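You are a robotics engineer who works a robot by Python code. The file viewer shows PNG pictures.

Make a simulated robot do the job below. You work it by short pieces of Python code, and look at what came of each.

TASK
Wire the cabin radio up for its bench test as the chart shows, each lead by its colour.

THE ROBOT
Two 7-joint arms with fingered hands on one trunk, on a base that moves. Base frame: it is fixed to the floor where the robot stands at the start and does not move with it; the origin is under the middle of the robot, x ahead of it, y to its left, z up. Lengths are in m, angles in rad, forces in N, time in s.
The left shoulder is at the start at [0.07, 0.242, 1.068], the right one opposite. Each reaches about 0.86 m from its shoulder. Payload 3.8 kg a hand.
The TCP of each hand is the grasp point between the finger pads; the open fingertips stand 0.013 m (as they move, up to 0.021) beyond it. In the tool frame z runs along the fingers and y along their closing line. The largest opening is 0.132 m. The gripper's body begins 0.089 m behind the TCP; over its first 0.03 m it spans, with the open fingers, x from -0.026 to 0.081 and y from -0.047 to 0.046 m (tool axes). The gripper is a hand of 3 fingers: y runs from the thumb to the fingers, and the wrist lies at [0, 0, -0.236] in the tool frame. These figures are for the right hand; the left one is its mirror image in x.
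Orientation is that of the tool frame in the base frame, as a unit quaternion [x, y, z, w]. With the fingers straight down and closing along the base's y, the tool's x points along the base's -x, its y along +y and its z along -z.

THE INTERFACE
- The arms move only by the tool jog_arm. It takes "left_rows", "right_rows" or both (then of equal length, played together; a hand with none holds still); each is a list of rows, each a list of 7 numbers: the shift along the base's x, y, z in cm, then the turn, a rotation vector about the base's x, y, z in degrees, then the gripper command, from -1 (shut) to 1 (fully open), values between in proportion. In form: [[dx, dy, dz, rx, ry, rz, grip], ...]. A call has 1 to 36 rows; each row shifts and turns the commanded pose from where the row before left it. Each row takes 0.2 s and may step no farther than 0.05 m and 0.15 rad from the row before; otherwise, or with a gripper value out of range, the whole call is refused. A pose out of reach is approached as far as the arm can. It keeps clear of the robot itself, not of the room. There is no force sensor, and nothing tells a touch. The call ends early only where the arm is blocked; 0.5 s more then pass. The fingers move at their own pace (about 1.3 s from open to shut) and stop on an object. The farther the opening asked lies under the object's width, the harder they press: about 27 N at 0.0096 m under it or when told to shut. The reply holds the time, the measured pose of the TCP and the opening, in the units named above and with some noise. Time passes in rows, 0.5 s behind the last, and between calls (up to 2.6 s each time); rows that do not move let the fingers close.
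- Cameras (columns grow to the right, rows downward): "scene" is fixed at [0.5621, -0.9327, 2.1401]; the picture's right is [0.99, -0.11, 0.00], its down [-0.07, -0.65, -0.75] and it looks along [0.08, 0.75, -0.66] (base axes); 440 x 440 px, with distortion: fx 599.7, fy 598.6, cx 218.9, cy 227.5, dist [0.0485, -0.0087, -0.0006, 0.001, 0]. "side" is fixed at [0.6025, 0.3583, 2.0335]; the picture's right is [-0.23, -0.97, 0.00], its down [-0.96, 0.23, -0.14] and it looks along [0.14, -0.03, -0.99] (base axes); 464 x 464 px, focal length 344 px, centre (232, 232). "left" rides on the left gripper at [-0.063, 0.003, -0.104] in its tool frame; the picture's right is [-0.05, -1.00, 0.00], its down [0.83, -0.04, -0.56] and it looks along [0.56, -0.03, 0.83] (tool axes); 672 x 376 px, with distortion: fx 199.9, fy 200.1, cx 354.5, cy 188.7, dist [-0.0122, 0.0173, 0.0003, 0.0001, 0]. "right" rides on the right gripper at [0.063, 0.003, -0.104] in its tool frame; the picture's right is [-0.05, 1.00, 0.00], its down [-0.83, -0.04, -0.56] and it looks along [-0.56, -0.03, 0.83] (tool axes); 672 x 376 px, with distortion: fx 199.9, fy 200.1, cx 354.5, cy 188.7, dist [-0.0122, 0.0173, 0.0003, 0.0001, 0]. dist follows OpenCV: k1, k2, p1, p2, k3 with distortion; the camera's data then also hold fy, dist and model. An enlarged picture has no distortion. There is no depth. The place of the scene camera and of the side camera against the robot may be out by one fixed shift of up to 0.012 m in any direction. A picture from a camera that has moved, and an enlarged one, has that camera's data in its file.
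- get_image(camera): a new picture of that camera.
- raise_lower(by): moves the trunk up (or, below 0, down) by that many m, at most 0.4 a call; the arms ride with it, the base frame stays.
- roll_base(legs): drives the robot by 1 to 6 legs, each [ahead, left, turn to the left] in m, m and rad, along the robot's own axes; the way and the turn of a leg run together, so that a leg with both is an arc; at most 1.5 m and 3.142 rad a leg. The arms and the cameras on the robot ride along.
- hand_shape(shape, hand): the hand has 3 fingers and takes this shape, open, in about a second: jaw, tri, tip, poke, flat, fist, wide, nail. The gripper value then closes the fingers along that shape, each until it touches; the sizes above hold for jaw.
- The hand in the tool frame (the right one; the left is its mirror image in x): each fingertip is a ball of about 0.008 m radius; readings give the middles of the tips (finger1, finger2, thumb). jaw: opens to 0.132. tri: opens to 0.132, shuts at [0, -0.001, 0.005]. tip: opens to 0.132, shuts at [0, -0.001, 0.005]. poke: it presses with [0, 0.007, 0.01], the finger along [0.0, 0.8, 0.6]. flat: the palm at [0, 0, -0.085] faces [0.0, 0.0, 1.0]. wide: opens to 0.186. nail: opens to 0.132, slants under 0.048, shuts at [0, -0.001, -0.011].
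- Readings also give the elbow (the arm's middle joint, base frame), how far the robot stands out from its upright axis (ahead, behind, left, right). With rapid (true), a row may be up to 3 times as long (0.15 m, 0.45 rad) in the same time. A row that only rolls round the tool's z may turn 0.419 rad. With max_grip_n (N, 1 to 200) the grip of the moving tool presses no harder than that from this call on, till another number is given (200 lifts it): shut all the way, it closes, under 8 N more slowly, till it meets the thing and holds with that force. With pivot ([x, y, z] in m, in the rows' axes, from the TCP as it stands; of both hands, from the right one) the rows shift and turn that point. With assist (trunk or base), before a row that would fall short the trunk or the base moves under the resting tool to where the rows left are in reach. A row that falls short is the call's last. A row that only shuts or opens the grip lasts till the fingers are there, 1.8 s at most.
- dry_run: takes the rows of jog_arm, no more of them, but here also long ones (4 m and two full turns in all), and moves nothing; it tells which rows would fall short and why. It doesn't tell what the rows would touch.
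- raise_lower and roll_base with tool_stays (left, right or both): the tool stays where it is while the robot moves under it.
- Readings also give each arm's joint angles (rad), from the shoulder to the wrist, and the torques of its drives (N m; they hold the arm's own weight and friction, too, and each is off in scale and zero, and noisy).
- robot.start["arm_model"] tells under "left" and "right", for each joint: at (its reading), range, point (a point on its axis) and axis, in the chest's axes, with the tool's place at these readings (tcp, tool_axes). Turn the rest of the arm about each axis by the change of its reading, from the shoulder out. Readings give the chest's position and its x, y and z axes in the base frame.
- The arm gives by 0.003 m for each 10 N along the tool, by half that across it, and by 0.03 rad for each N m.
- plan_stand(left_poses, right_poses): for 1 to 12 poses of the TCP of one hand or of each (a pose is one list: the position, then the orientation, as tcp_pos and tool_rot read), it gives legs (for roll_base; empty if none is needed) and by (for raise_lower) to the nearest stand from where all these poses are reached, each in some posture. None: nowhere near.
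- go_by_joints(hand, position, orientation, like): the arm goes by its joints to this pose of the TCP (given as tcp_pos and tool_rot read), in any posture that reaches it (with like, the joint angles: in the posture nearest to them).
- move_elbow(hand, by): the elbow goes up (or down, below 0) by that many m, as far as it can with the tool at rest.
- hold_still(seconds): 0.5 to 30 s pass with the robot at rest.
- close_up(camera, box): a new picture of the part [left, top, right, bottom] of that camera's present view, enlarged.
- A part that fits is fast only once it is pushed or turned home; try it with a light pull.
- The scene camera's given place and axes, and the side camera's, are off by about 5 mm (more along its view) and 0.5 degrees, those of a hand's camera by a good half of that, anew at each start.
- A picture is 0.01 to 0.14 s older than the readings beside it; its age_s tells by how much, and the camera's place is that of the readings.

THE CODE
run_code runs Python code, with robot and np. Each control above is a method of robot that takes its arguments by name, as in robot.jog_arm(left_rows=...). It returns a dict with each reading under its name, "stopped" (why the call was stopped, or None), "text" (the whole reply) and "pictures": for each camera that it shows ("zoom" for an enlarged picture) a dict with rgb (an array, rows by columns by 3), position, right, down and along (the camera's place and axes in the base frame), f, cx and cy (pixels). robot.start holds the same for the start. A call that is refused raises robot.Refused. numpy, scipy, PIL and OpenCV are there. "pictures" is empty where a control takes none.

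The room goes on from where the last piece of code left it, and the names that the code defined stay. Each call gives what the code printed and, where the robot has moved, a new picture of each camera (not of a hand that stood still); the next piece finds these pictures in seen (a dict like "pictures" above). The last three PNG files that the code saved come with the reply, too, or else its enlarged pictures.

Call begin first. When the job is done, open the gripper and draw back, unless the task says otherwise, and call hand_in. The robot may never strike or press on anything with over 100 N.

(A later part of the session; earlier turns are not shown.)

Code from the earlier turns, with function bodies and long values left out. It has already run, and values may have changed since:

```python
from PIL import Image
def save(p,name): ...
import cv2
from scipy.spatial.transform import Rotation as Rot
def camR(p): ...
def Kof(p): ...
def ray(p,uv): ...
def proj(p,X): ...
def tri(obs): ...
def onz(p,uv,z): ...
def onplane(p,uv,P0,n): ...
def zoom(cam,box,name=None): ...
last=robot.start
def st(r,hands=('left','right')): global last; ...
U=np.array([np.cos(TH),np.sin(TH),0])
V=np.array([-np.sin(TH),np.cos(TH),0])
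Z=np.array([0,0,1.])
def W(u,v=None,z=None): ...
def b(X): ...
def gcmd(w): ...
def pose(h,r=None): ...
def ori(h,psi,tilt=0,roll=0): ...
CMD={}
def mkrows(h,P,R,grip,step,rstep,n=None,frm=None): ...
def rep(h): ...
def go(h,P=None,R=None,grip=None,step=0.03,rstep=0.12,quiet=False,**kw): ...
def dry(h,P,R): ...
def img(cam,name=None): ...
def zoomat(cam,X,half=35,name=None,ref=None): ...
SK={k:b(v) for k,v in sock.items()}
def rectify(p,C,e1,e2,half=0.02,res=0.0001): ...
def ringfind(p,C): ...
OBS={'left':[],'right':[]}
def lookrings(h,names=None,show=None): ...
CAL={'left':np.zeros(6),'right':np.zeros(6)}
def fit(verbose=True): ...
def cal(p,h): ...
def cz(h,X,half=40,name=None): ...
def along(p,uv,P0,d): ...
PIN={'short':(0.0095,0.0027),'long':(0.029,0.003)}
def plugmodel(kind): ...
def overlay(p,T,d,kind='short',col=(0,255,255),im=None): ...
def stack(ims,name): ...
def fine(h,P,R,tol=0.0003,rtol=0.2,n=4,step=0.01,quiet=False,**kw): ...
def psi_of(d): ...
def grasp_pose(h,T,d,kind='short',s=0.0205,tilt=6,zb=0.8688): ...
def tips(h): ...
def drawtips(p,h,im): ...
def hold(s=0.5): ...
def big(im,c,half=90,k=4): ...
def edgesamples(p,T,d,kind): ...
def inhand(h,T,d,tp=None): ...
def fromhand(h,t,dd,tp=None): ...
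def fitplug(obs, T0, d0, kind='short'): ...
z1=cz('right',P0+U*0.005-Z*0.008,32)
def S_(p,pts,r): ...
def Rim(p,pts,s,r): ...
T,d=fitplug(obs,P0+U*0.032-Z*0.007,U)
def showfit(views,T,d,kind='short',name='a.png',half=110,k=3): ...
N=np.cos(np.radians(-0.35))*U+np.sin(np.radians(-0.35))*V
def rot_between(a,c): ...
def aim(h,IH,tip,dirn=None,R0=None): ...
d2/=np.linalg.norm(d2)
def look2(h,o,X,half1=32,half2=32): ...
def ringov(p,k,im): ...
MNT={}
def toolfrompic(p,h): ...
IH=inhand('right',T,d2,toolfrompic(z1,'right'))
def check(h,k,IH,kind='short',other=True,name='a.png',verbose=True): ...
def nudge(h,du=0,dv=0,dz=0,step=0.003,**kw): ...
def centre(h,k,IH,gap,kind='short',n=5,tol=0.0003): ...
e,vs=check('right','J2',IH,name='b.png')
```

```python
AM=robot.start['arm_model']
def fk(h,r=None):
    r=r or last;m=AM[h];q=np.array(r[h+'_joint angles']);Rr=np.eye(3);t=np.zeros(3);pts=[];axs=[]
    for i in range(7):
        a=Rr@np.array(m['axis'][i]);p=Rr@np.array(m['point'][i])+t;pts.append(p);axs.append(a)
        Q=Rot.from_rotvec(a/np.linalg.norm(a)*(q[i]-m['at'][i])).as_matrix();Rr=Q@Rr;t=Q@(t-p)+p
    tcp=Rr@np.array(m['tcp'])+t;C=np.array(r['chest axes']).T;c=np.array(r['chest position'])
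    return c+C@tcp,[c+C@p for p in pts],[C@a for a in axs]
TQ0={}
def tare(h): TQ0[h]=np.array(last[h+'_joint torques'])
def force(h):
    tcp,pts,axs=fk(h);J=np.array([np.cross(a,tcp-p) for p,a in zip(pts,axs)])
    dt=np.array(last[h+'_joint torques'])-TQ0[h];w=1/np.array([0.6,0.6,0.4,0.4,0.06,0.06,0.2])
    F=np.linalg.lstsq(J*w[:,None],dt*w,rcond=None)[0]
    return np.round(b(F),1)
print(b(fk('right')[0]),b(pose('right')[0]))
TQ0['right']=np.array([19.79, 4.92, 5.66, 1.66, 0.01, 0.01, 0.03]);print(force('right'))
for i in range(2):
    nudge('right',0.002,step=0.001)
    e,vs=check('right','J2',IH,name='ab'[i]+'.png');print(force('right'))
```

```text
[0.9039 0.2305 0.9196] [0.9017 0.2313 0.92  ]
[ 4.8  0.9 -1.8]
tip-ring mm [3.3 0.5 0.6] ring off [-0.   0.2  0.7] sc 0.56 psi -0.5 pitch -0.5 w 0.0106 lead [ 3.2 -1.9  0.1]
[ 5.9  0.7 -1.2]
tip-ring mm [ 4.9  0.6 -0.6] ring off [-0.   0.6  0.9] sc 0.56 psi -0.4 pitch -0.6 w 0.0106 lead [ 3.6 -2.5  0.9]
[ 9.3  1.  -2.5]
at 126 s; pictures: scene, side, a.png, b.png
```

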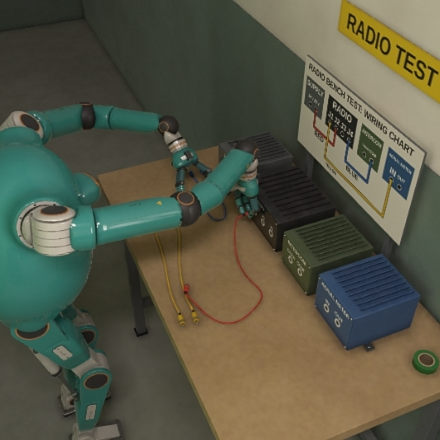

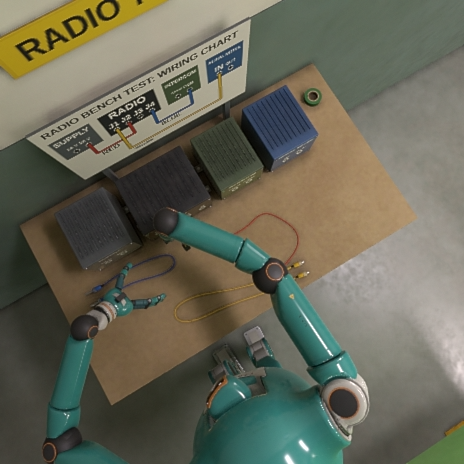

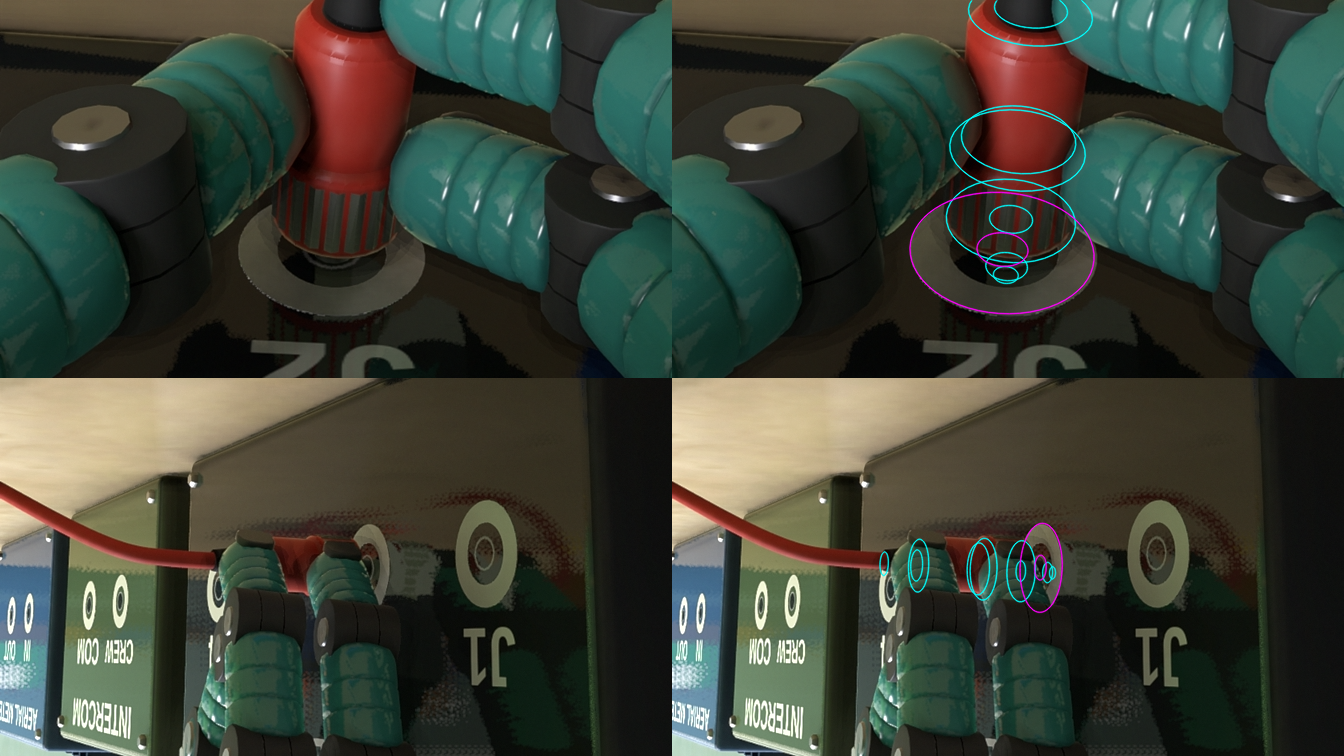

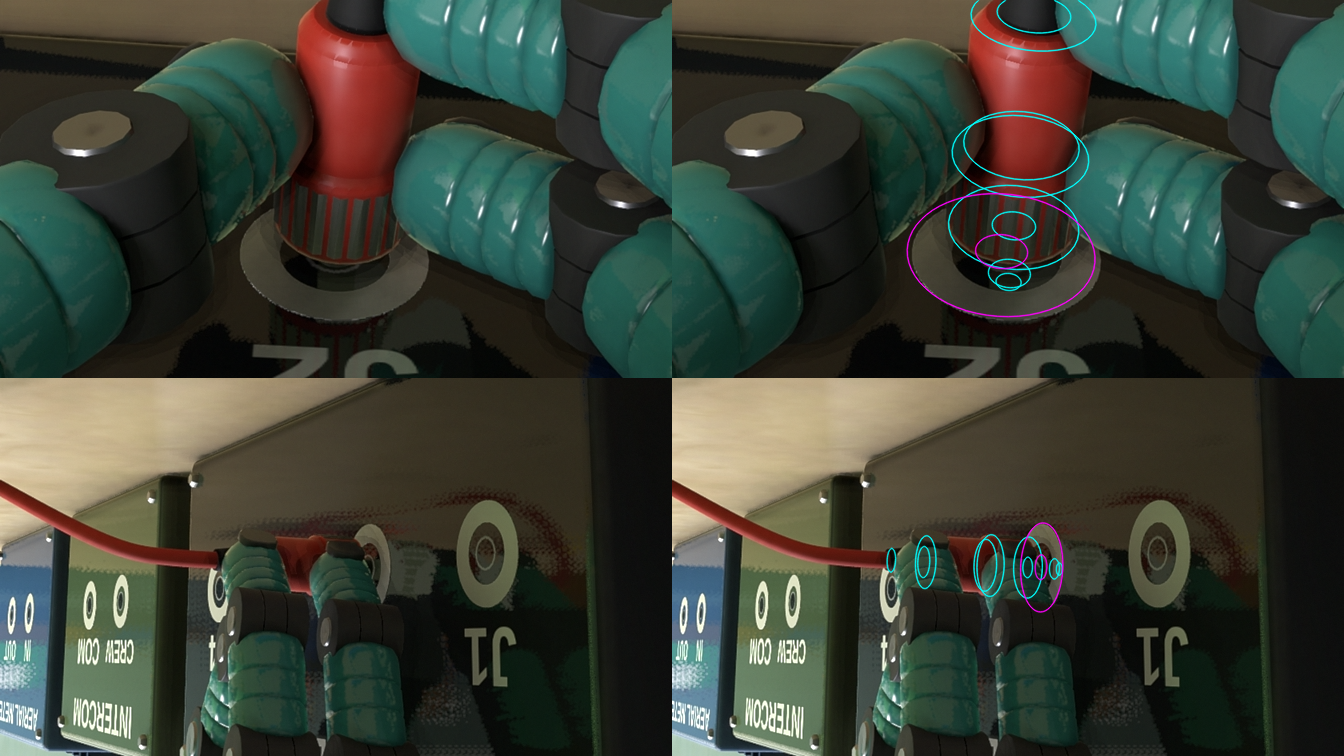

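```python
for i in range(4):
    nudge('right',0.002,step=0.001)
    e,vs=check('right','J2',IH,name='abcd'[i]+'.png');F=force('right');print(F)
    if F[0]>19: break
```

```text
tip-ring mm [ 5.5  0.9 -0.3] ring off [ 0.  -1.2 -0.5] sc 0.51 psi -0.5 pitch -0.9 w 0.0105 lead [ 5.  -1.   1.9]
[13.   1.3 -3.2]
ring not found 0.26494014
tip-ring mm [ 8.6  0.  -1.1] ring off [0. 0. 0.] sc 0.26 psi -0.4 pitch -0.8 w 0.0105 lead [ 3.8 -1.3  2.3]
[11.4  1.  -2.2]
ring not found 0.23946701
tip-ring mm [ 8.3  1.2 -0.3] ring off [0. 0. 0.] sc 0.24 psi -0.4 pitch -0.9 w 0.0107 lead [ 6.1 -2.5  1.4]
[12.7  0.1 -2.4]
ring not found 0.24480687
tip-ring mm [ 9.   1.2 -0.4] ring off [0. 0. 0.] sc 0.24 psi -0.3 pitch -1.1 w 0.0108 lead [ 7.4 -2.5  1.5]
[18.7  1.6 -2.7]
at 129 s; pictures: scene, right, side, b.png, c.png, d.png
```

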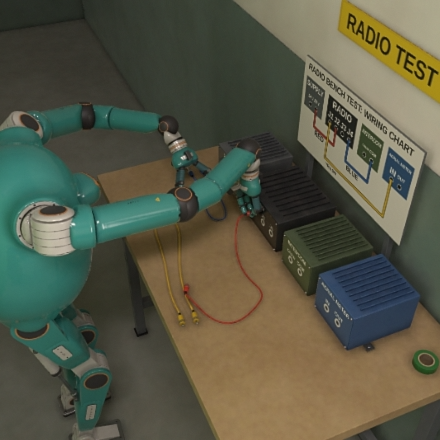

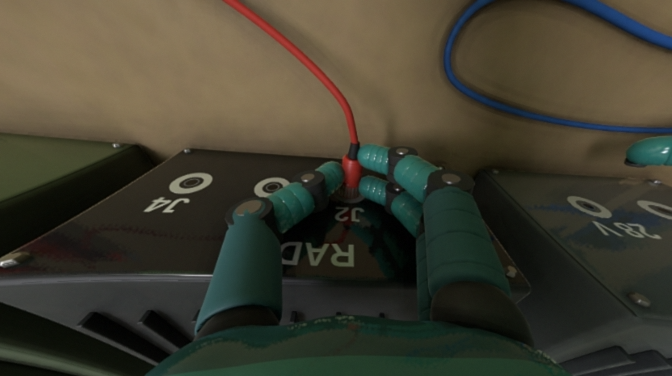

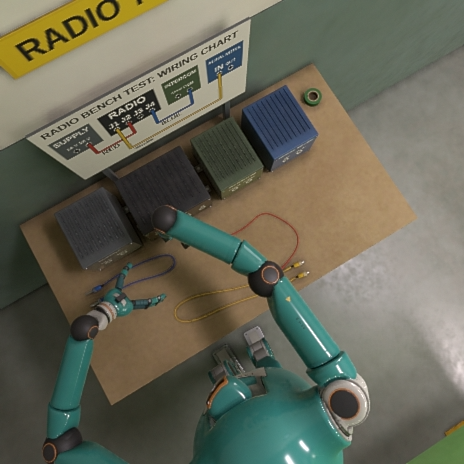

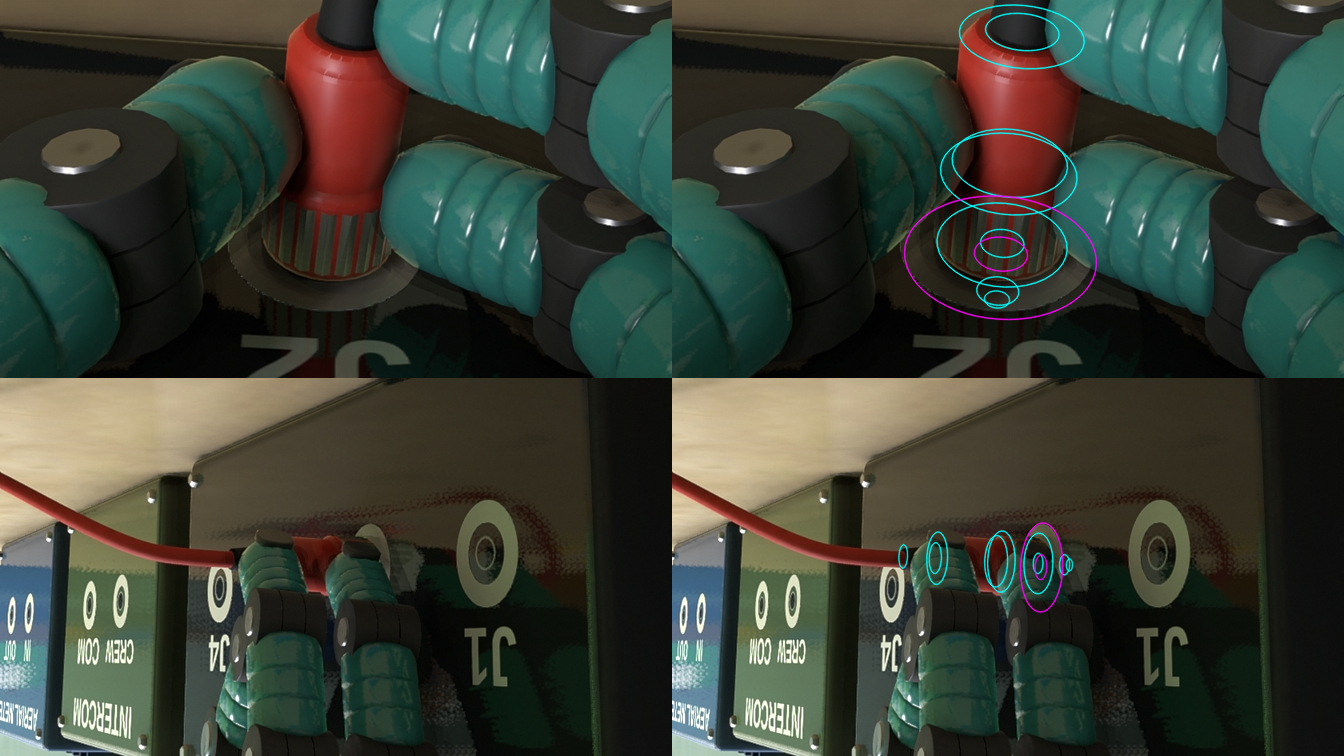

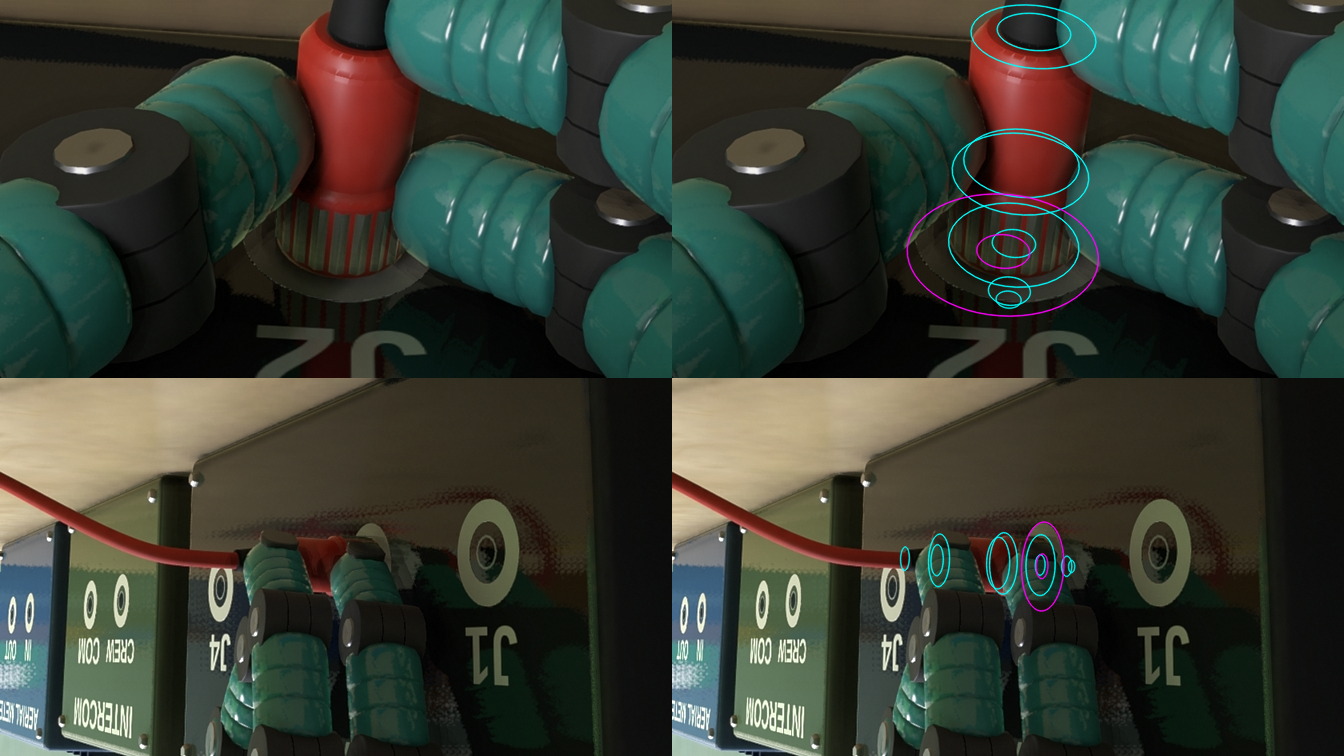

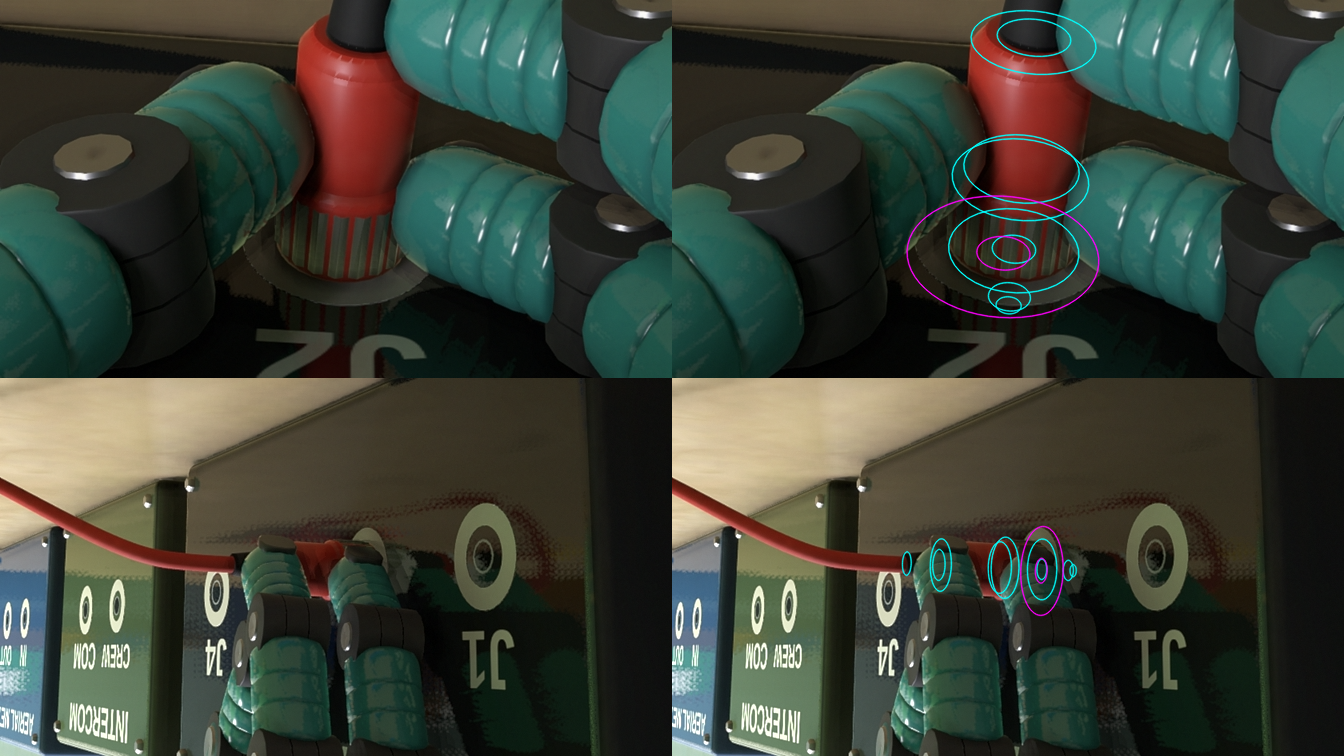

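```python
nudge('right',-0.005,step=0.002);print(force('right'))
nudge('right',-0.002,0.0005,step=0.002);print(force('right'))
e,vs=check('right','J2',IH,name='a.png')
for i in range(3):
    if force('right')[0]<-2.5: break
    nudge('right',-0.001);print(force('right'))
e,vs=check('right','J2',IH,name='b.png')
```

```text
[ 7.7  0.1 -2.1]
[ 1.1  0.1 -2.1]
ring not found 0.21329102
tip-ring mm [8.5 0.5 0.2] ring off [0. 0. 0.] sc 0.21 psi -0.4 pitch -0.3 w 0.0098 lead [ 1.  -1.3  1.2]
[-1.4  0.4 -3.1]
[-2.6  0.5 -2.9]
ring not found 0.22698417
tip-ring mm [8.4 0.5 0. ] ring off [0. 0. 0.] sc 0.23 psi -0.5 pitch -0.3 w 0.0104 lead [-0.9 -1.3  1.4]
at 132 s; pictures: scene, side, a.png, b.png
```

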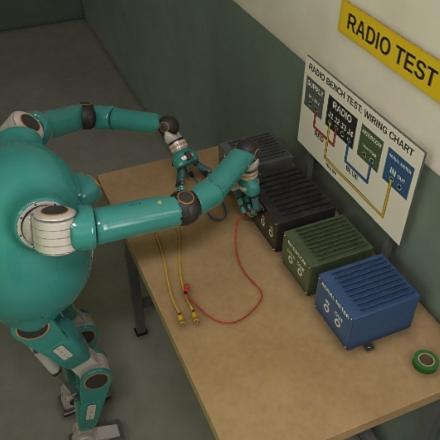

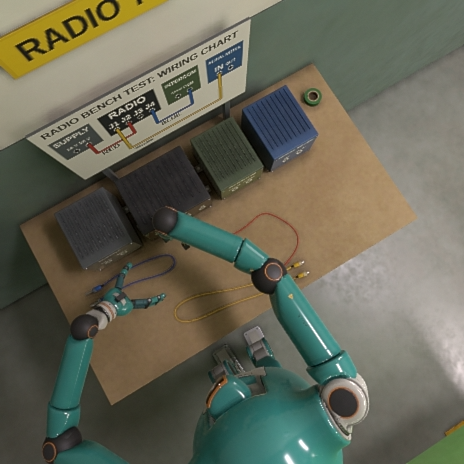

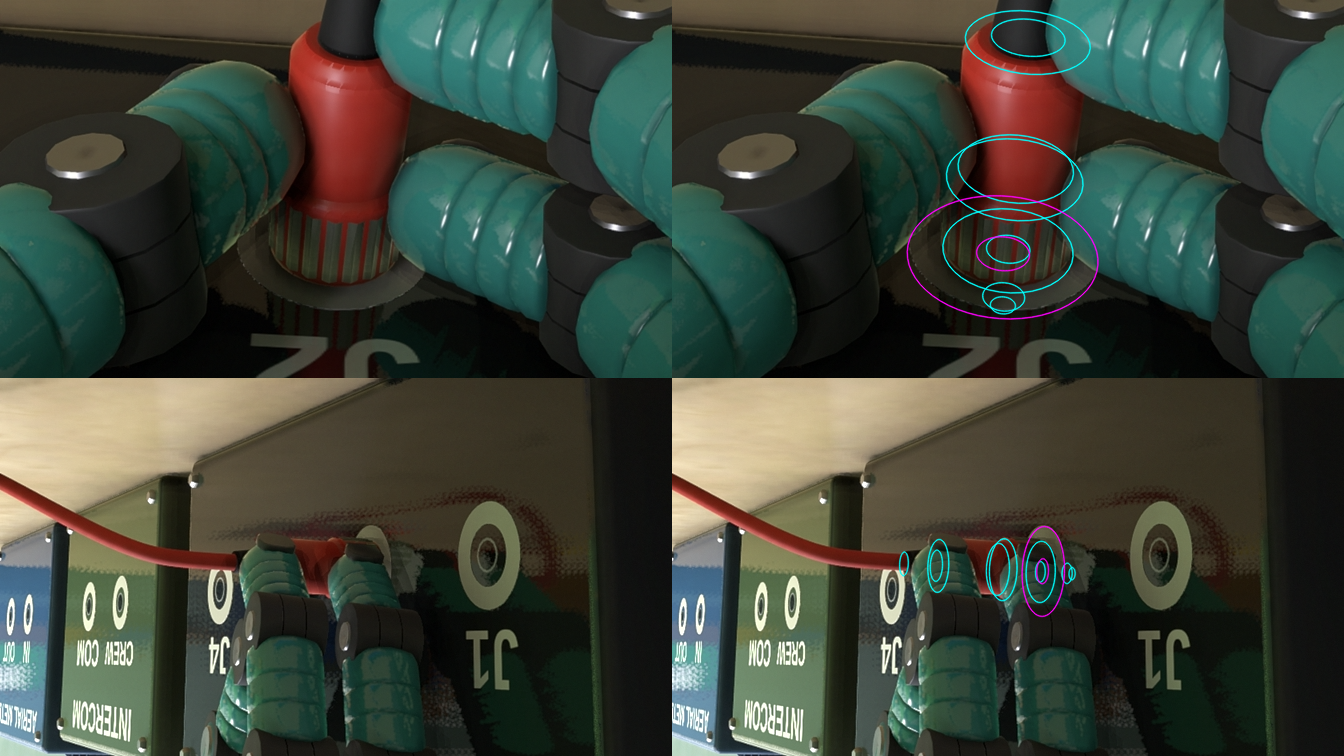

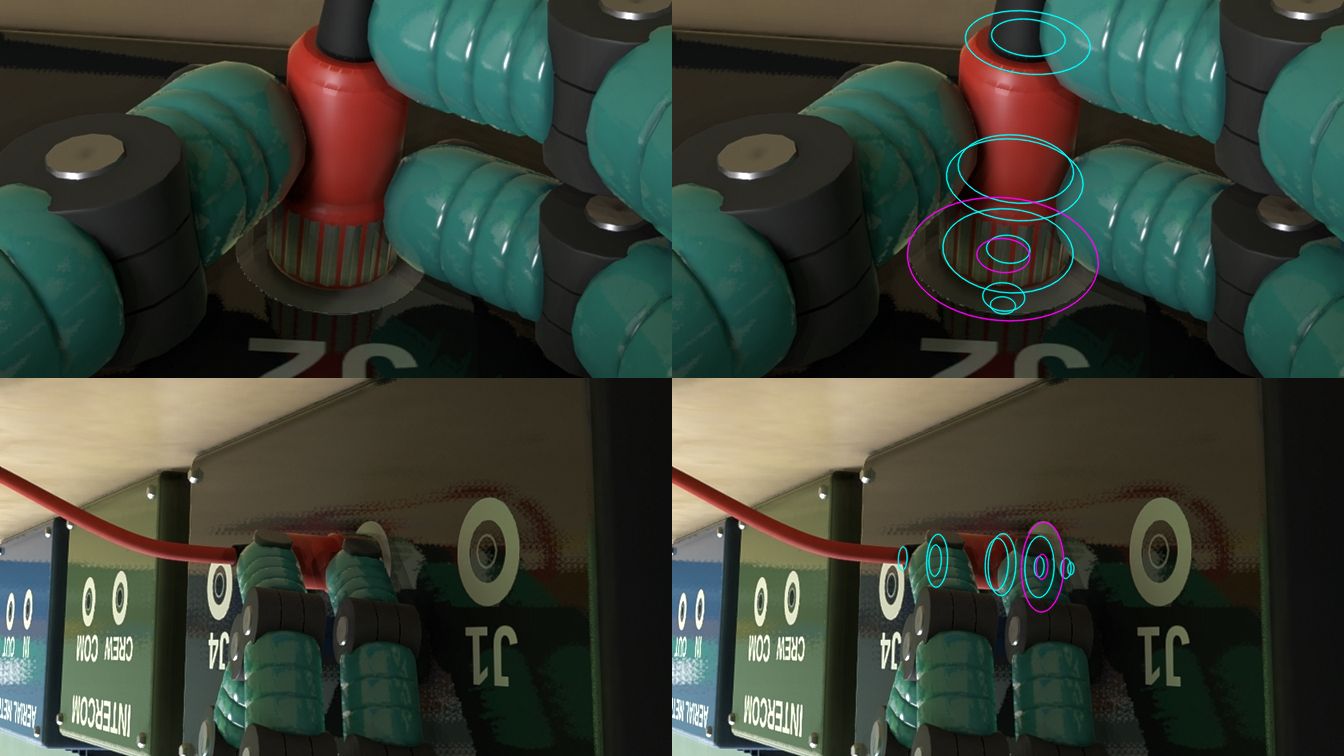

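```python
nudge('right',0.002);print(force('right'))
go('right',grip=gcmd(0.036),quiet=True)
nudge('right',-0.004)
nudge('right',-0.006,0,0.04,step=0.01)
go('right',W(0.84,0.17,1.0),ori('right',9,6),quiet=True)
go('left',W(0.87,0.34,0.905),ori('left',-85,45),grip=gcmd(0.06))
def seat(h,k,kind='short',name='a.png'):
    p=cz(h,W(SK[k])-N*0.015,32)
    im=ringov(p,k,overlay(p,W(SK[k])+N*PIN[kind][0],N,kind))
    o=np.concatenate([p['rgb'],im],1)
    if name: Image.fromarray(o).save(name)
    return o
stack([seat('left','J2',name=None),seat('right','J2',name=None)],'a.png')
```

```text
[-1.   0.1 -2.2]
left at [0.8635 0.3422 0.9021] w=0.085 q=[1.206, 0.656, -0.824, 1.173, 1.751, -1.124, -2.543] err=[-6.538   2.1895 -2.9   ] mm rot=[-0.2908 -0.1547  0.7237]
at 138 s; pictures: scene, right, left, side, a.png
```

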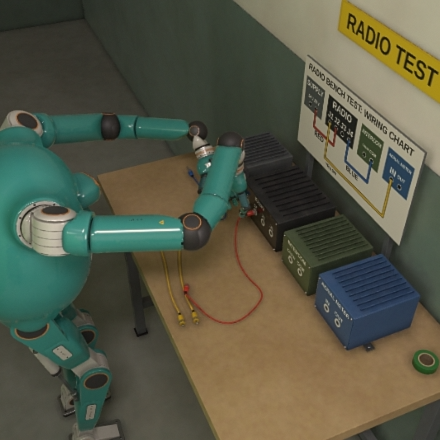

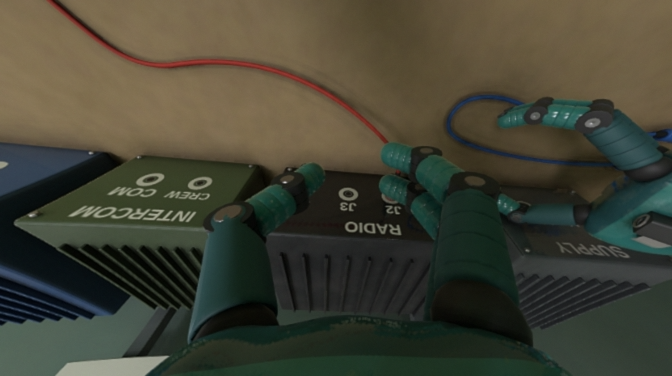

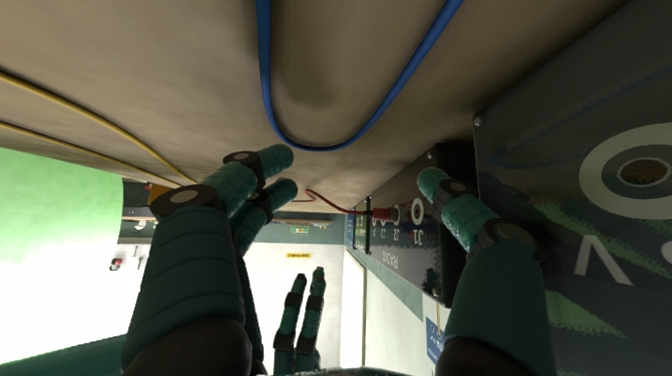

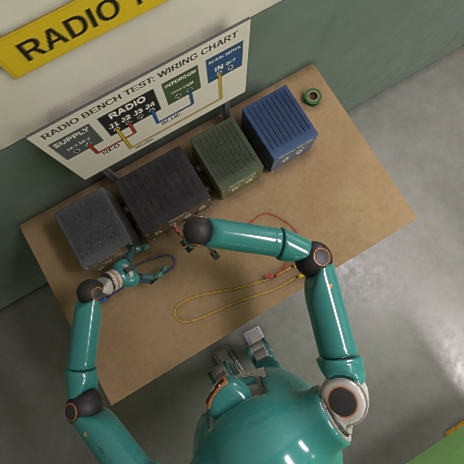

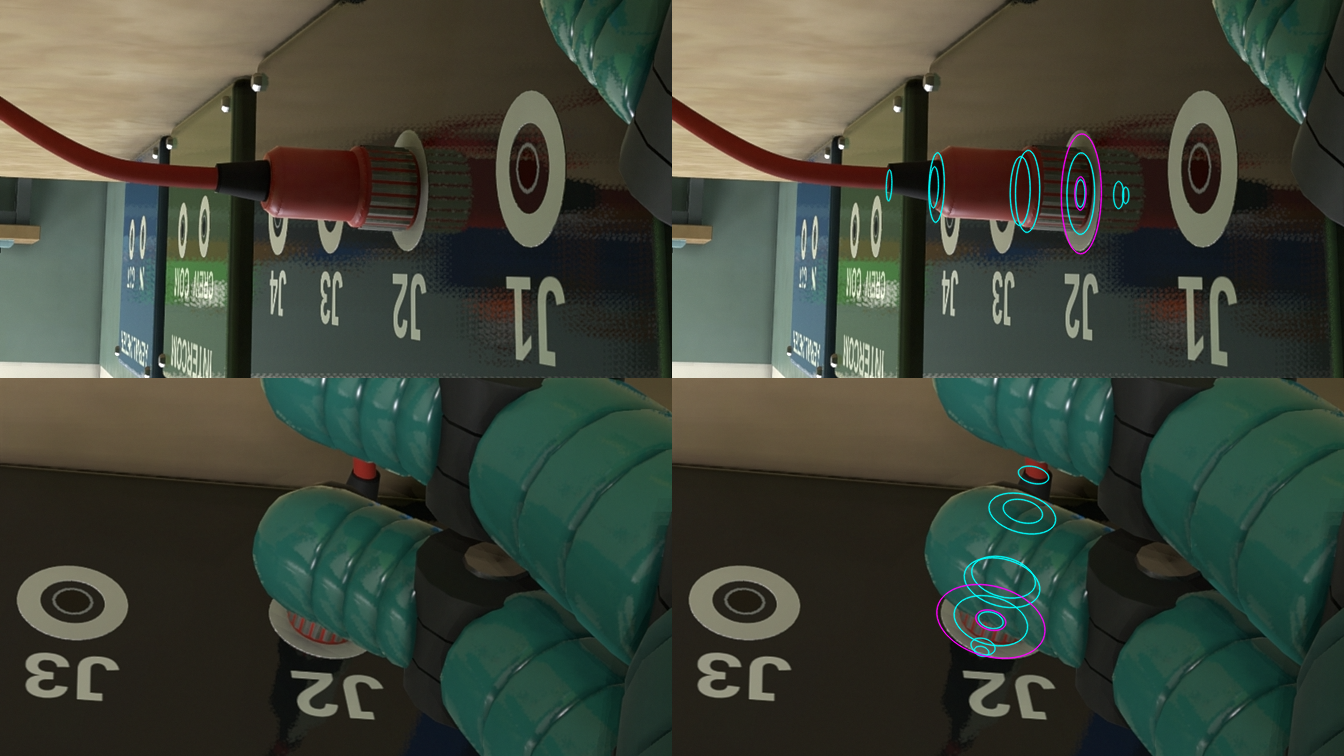

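```python
print(last['left_joint torques'])
go('left',W(0.81,0.35,0.915),ori('left',-85,45));print(last['left_joint torques'],last['left_fingertips'])
go('left',W(0.74,0.50,1.0),ori('left',-30,15),grip=1)
zs=zoom('side',[230,200,330,300],'a.png');zc=zoom('scene',[165,265,245,345],'b.png')
```

```text
[27.8, 5.68, 5.18, 1.79, -0.3, 3.73, -0.17]
left at [0.8078 0.3521 0.9147] w=0.0601 q=[1.114, 0.813, -0.831, 1.518, 1.719, -1.066, -2.363] err=[-2.2366  2.097  -0.3   ] mm rot=[-0.16   -0.2184  0.3761]
[20.6, 4.67, 4.13, 3.3, 0.36, 0.46, 0.0] [[-0.0121, 0.0373, 0.0048], [0.012, 0.0384, 0.0056], [0.0001, -0.0393, 0.0036]]
left at [0.7377 0.4995 0.9984] w=0.132 q=[1.335, 1.201, -0.888, 2.039, 1.48, -1.511, -0.972] err=[-2.2603 -0.5254 -1.6   ] mm rot=[-0.0442  0.1199 -0.0147]
at 141 s; pictures: scene, left, side, a.png, b.png
```

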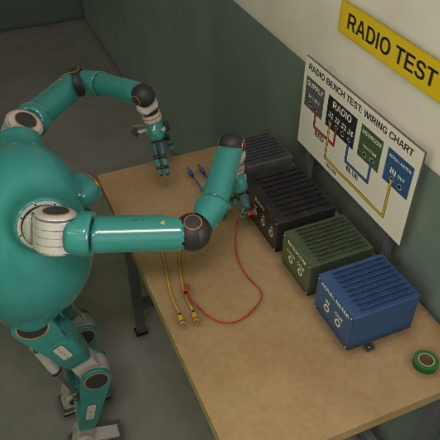

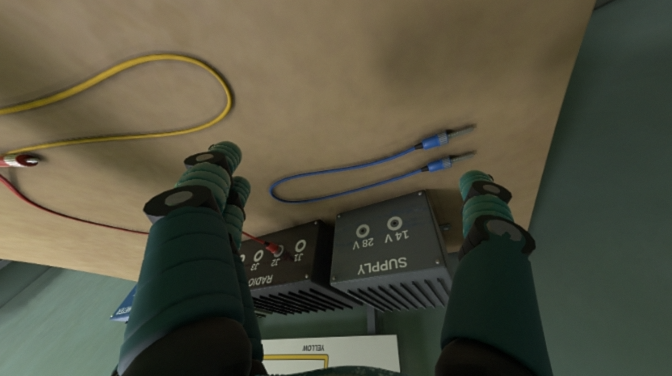

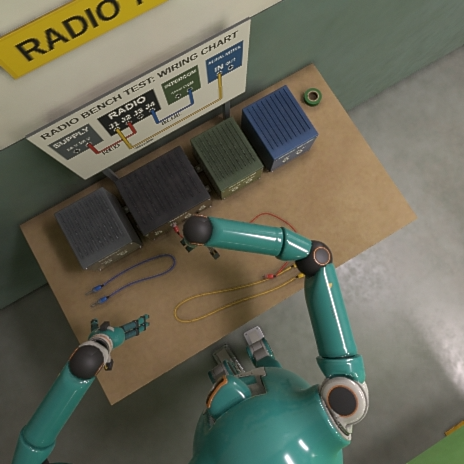

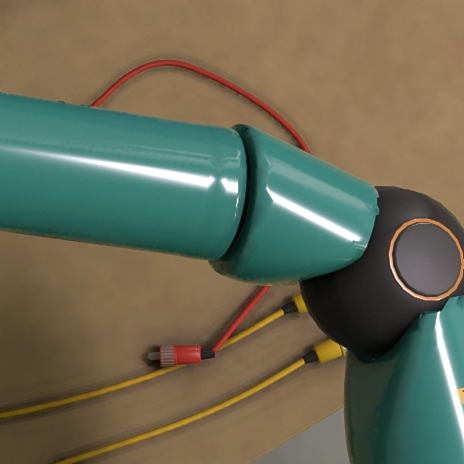

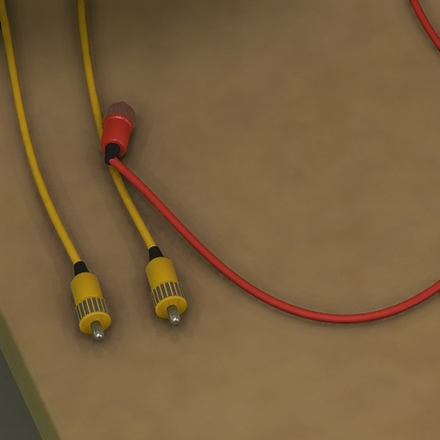

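```python
go('right',W(0.66,0.02,0.96),ori('right',20,6),grip=gcmd(0.07))
za=cz('right',W(0.60,0.0,0.868),45)
go('right',W(0.615,0.01,0.925),ori('right',65,6))
zb=cz('right',W(0.60,0.0,0.868),45)
stack([za['rgb'],zb['rgb']],'a.png')
```

```text
right at [0.6603 0.0209 0.9602] w=0.0687 q=[1.044, 1.447, -0.733, 2.204, 1.552, -1.539, -0.916] err=[0.2514 0.9272 0.2   ] mm rot=[ 0.0163  0.1809 -0.0094]
right at [0.6148 0.0111 0.9236] w=0.0687 q=[0.864, 1.571, -0.719, 2.302, 1.573, -1.37, -1.74] err=[-0.195   1.1402 -1.4   ] mm rot=[-0.1751 -0.0388  0.1037]
at 145 s; pictures: scene, right, side, a.png
```

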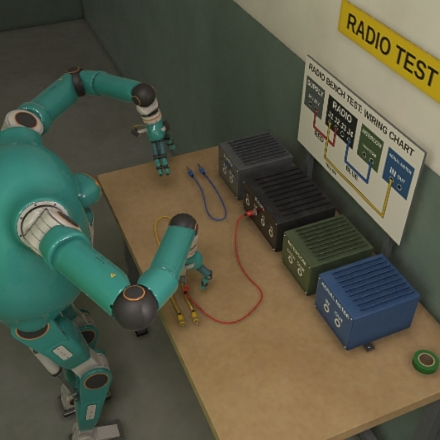

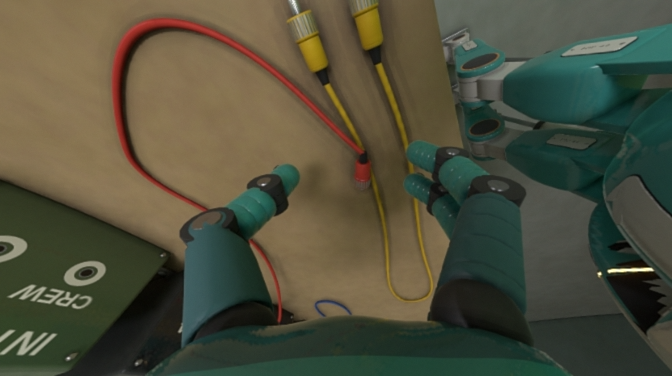

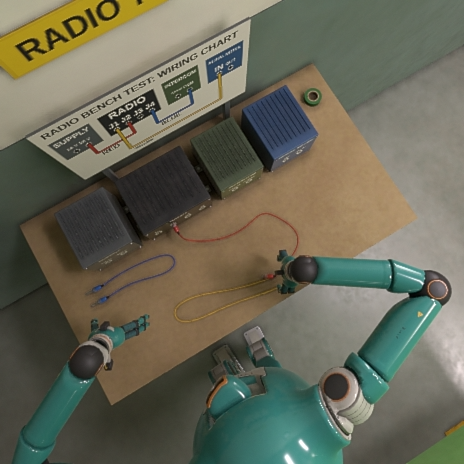

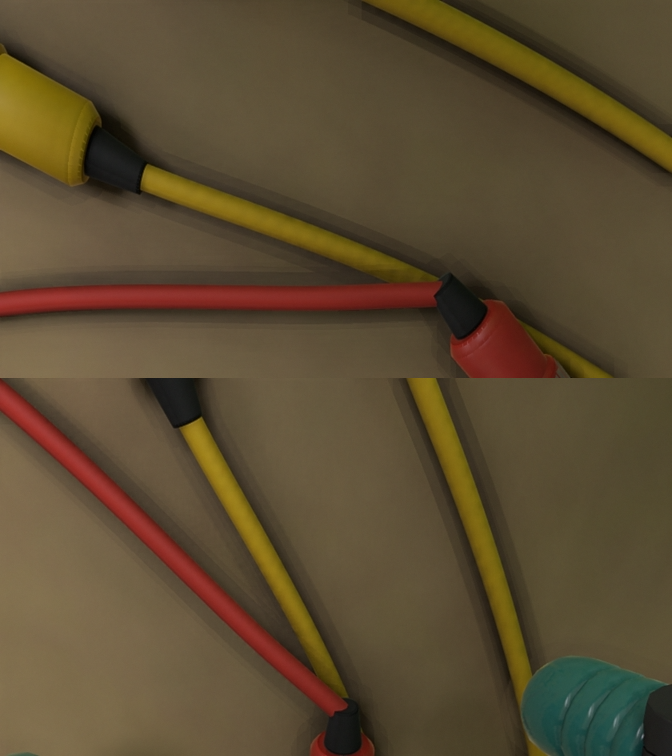

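```python
ZA=0.8675
def topview(p,c,half=0.045,z=ZA,res=0.00015):
    # up = +u, left = +v
    im,g=rectify(p,W(c[0],c[1],z),-V,-U,half,res);im=im.copy();n=len(g)
    for k in range(-10,11):
        for ax in (0,1):
            val=round(c[1-ax]*100+k)/100;px=int(round((c[1-ax]-val)/res+(n-1)/2))
            if 0<=px<n:
                if ax==0: cv2.line(im,(px,0),(px,8),(255,255,255),1);cv2.putText(im,'%.2f'%val,(px-16,20),0,0.4,(255,255,255),1,cv2.LINE_AA)
                else: cv2.line(im,(0,px),(8,px),(255,255,255),1);cv2.putText(im,'%.2f'%val,(10,px+4),0,0.4,(255,255,255),1,cv2.LINE_AA)
    return im
def tv2w(c,uv,half=0.045,z=ZA,res=0.00015):
    n=int(2*half/res);return W(c[0]-(uv[1]-(n-1)/2)*res,c[1]-(uv[0]-(n-1)/2)*res,z)
go('right',W(0.615,0.055,0.925),ori('right',65,6),quiet=True)
zb=cz('right',W(0.61,0.04,0.868),55)
c0=(0.61,0.04);Image.fromarray(topview(zb,c0)).save('a.png');save(zb,'b.png')
```

```text
at 146 s; pictures: scene, right, side, a.png, b.png
```

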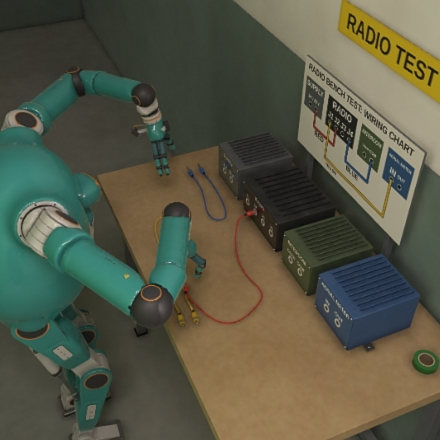

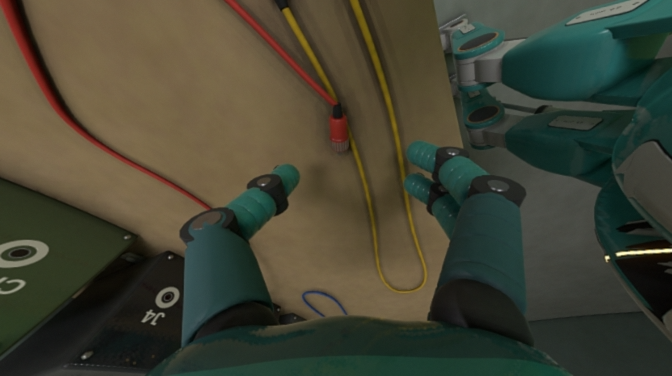

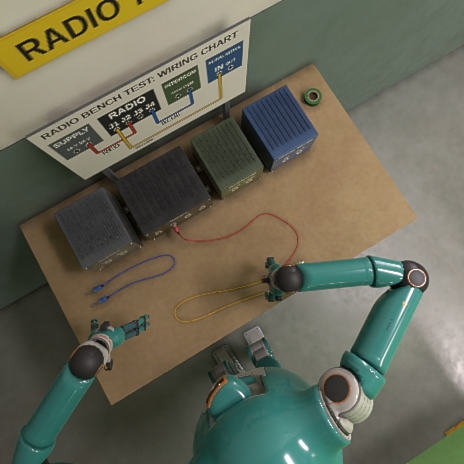

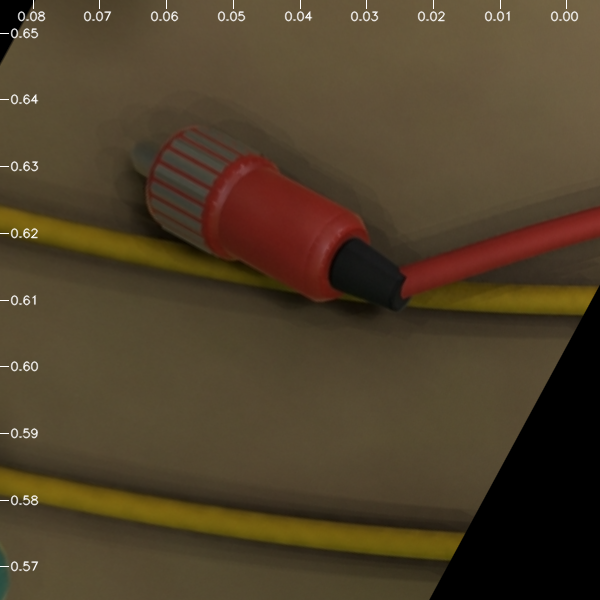

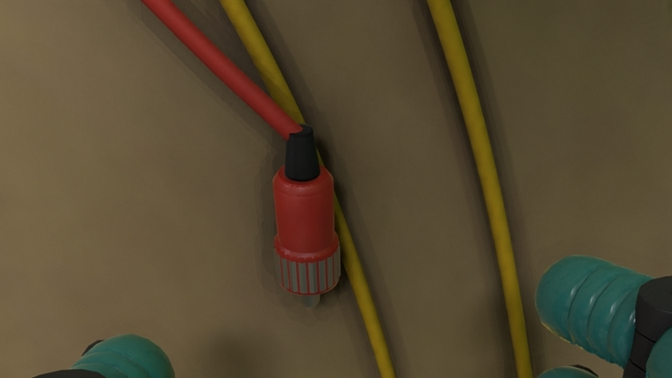

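```python
def dirn(psi): return np.cos(np.radians(psi))*U+np.sin(np.radians(psi))*V
R=ori('right',65,2)
go('right',W(0.621,0.042,0.905),R,grip=gcmd(0.032),quiet=True);go('right',quiet=True)
tare('right')
go('right',W(0.621,0.042,0.882),R,step=0.006);print(force('right'))
go('right',W(0.621,0.042,0.882)+dirn(-15)*0.055,R,step=0.005);print(force('right'))
go('right',CMD['right'][0]-dirn(-15)*0.008,quiet=True)
go('right',CMD['right'][0]+Z*0.04,quiet=True,step=0.015)
zb=cz('right',W(0.665,0.03,0.868),55)
c0=(0.665,0.03);Image.fromarray(topview(zb,c0)).save('a.png')
```

```text
right at [0.6196 0.0428 0.8811] w=0.0312 q=[0.937, 1.36, -0.859, 2.274, 1.398, -1.478, -1.593] err=[-1.3659  0.7511 -0.9   ] mm rot=[-0.1173 -0.161  -0.0453]
[ 0.1  0.1 -0.7]
right at [0.6736 0.029  0.8816] w=0.032 q=[0.991, 1.3, -0.864, 2.07, 1.422, -1.501, -1.742] err=[-0.533   1.2234 -0.4   ] mm rot=[ 0.0463  0.0362 -0.041 ]
[ 1.4 -0.3  0.8]
at 153 s; pictures: scene, right, side, a.png
```

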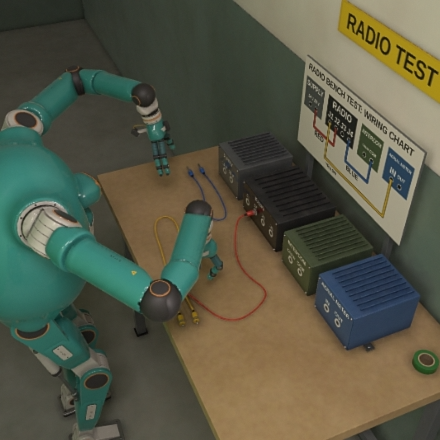

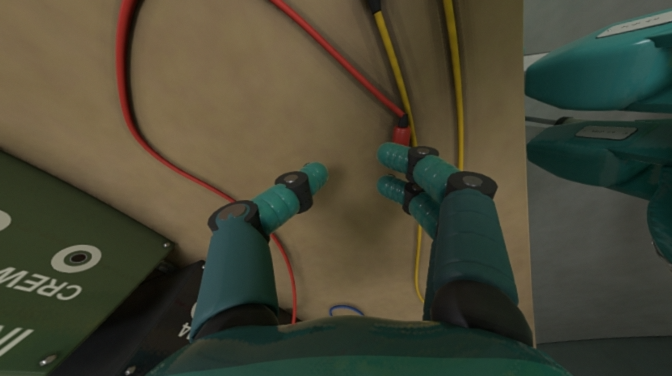

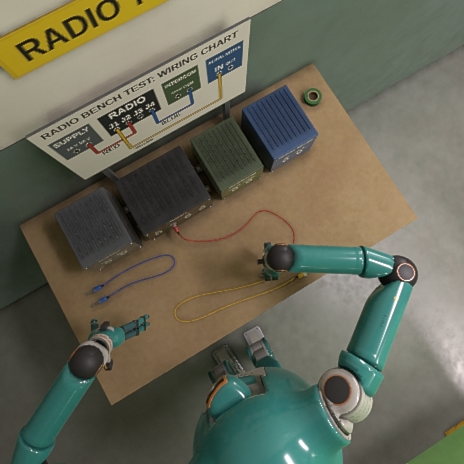

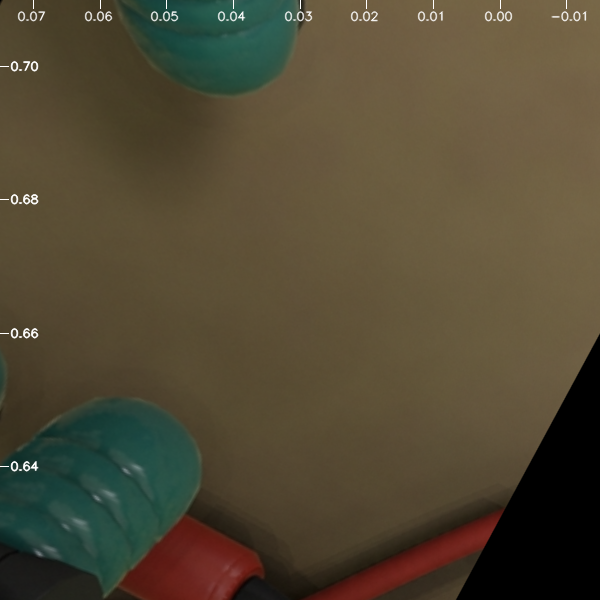

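```python
go('right',W(0.62,0.058,0.92),ori('right',65,6),grip=gcmd(0.05),quiet=True)
zb=cz('right',W(0.62,0.045,0.868),55)
c0=(0.62,0.045);Image.fromarray(topview(zb,c0)).save('a.png');save(zb,'b.png')
```

```text
at 154 s; pictures: scene, right, side, a.png, b.png
```

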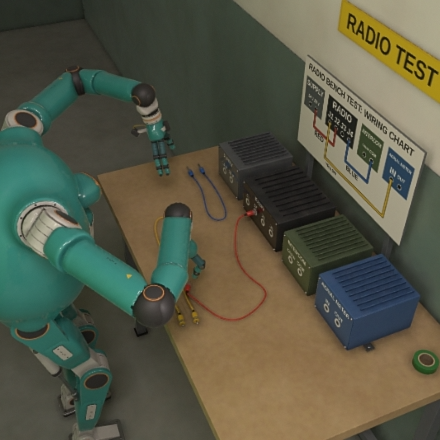

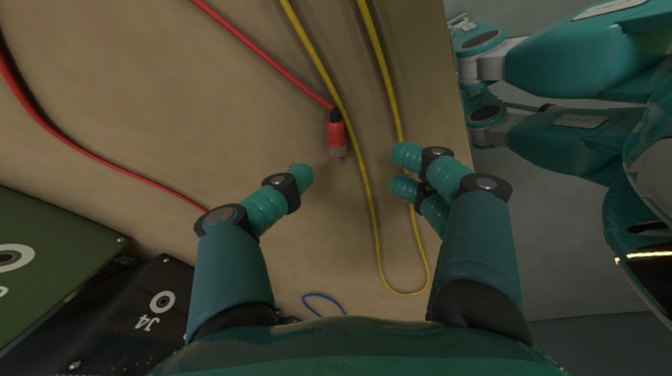

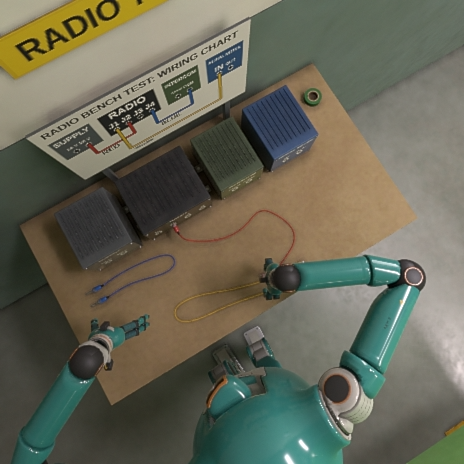

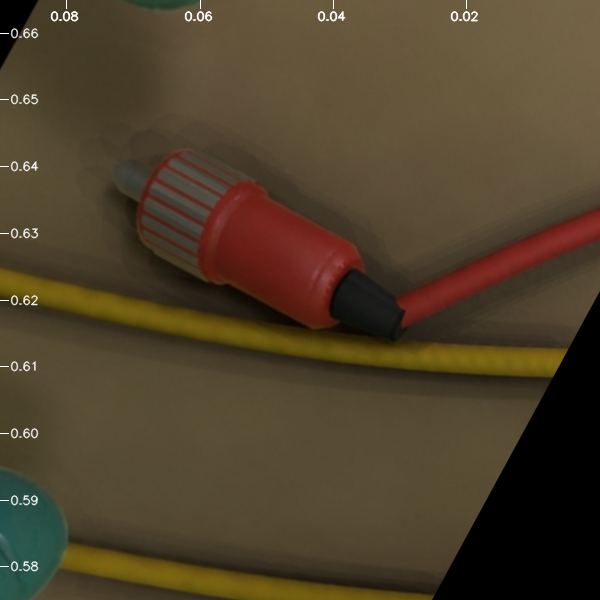

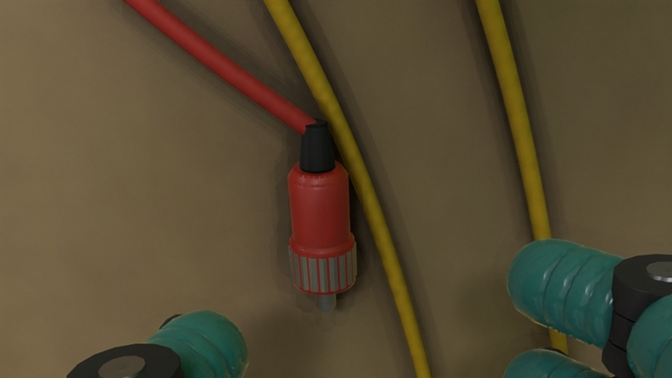

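```python
T=tv2w(c0,(115,172));d=T-tv2w(c0,(403,320));print(np.linalg.norm(d));d/=np.linalg.norm(d);print(b(T),psi_of(d))
P,R=grasp_pose('right',T,d,s=0.019,zb=0.8708)
go('right',P+Z*0.025,R,grip=gcmd(0.026),quiet=True);go('right',quiet=True)
tare('right')
go('right',P+Z*0.006,R,step=0.006);print(force('right'))
side=np.cross(d,Z)
go('right',P+Z*0.006+side*0.028,R,step=0.004);print(force('right'))
go('right',P+Z*0.001+side*0.028,R,step=0.003);print(force('right'))
def owncheck(h,name='a.png',kind='short',IHn=None):
    p0,R0=pose(h);f=-R0[:,0] if h=='right' else R0[:,0]
    p=cz(h,p0+f*(0.004 if kind=='short' else 0.014)+R0[:,2]*0.008,36 if kind=='short' else 45)
    im=p['rgb']
    if IHn is not None:
        T,d=fromhand(h,*IHn,toolfrompic(p,h));im=np.concatenate([im,overlay(p,T,d,kind)],1)
    if name: Image.fromarray(im).save(name)
    return p
IHnom=inhand('right',T,d,(P,R))
p=owncheck('right',IHn=IHnom)
```

```text
0.04857036133281284
[0.6391 0.0727 0.8675] 62.80187205149085
right at [0.6257 0.0485 0.8812] w=0.0263 q=[0.892, 1.377, -0.822, 2.272, 1.401, -1.41, -1.588] err=[ 0.3102  1.3626 -0.2743] mm rot=[-0.1691  0.1822 -0.0402]
[ 0.3  0.2 -1.2]
right at [0.6498 0.0349 0.8804] w=0.0264 q=[0.909, 1.365, -0.82, 2.176, 1.424, -1.412, -1.672] err=[-0.5576  0.6052 -1.0743] mm rot=[-0.0635  0.2263 -0.0356]
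[ 0.1 -0.5  0.2]
right at [0.6495 0.0361 0.8766] w=0.0266 q=[0.902, 1.36, -0.826, 2.173, 1.412, -1.407, -1.674] err=[-0.8291  1.7394  0.1257] mm rot=[-0.2131  0.2878 -0.0364]
[ 0.1  0.2 -0.1]
at 159 s; pictures: scene, right, side, a.png
```

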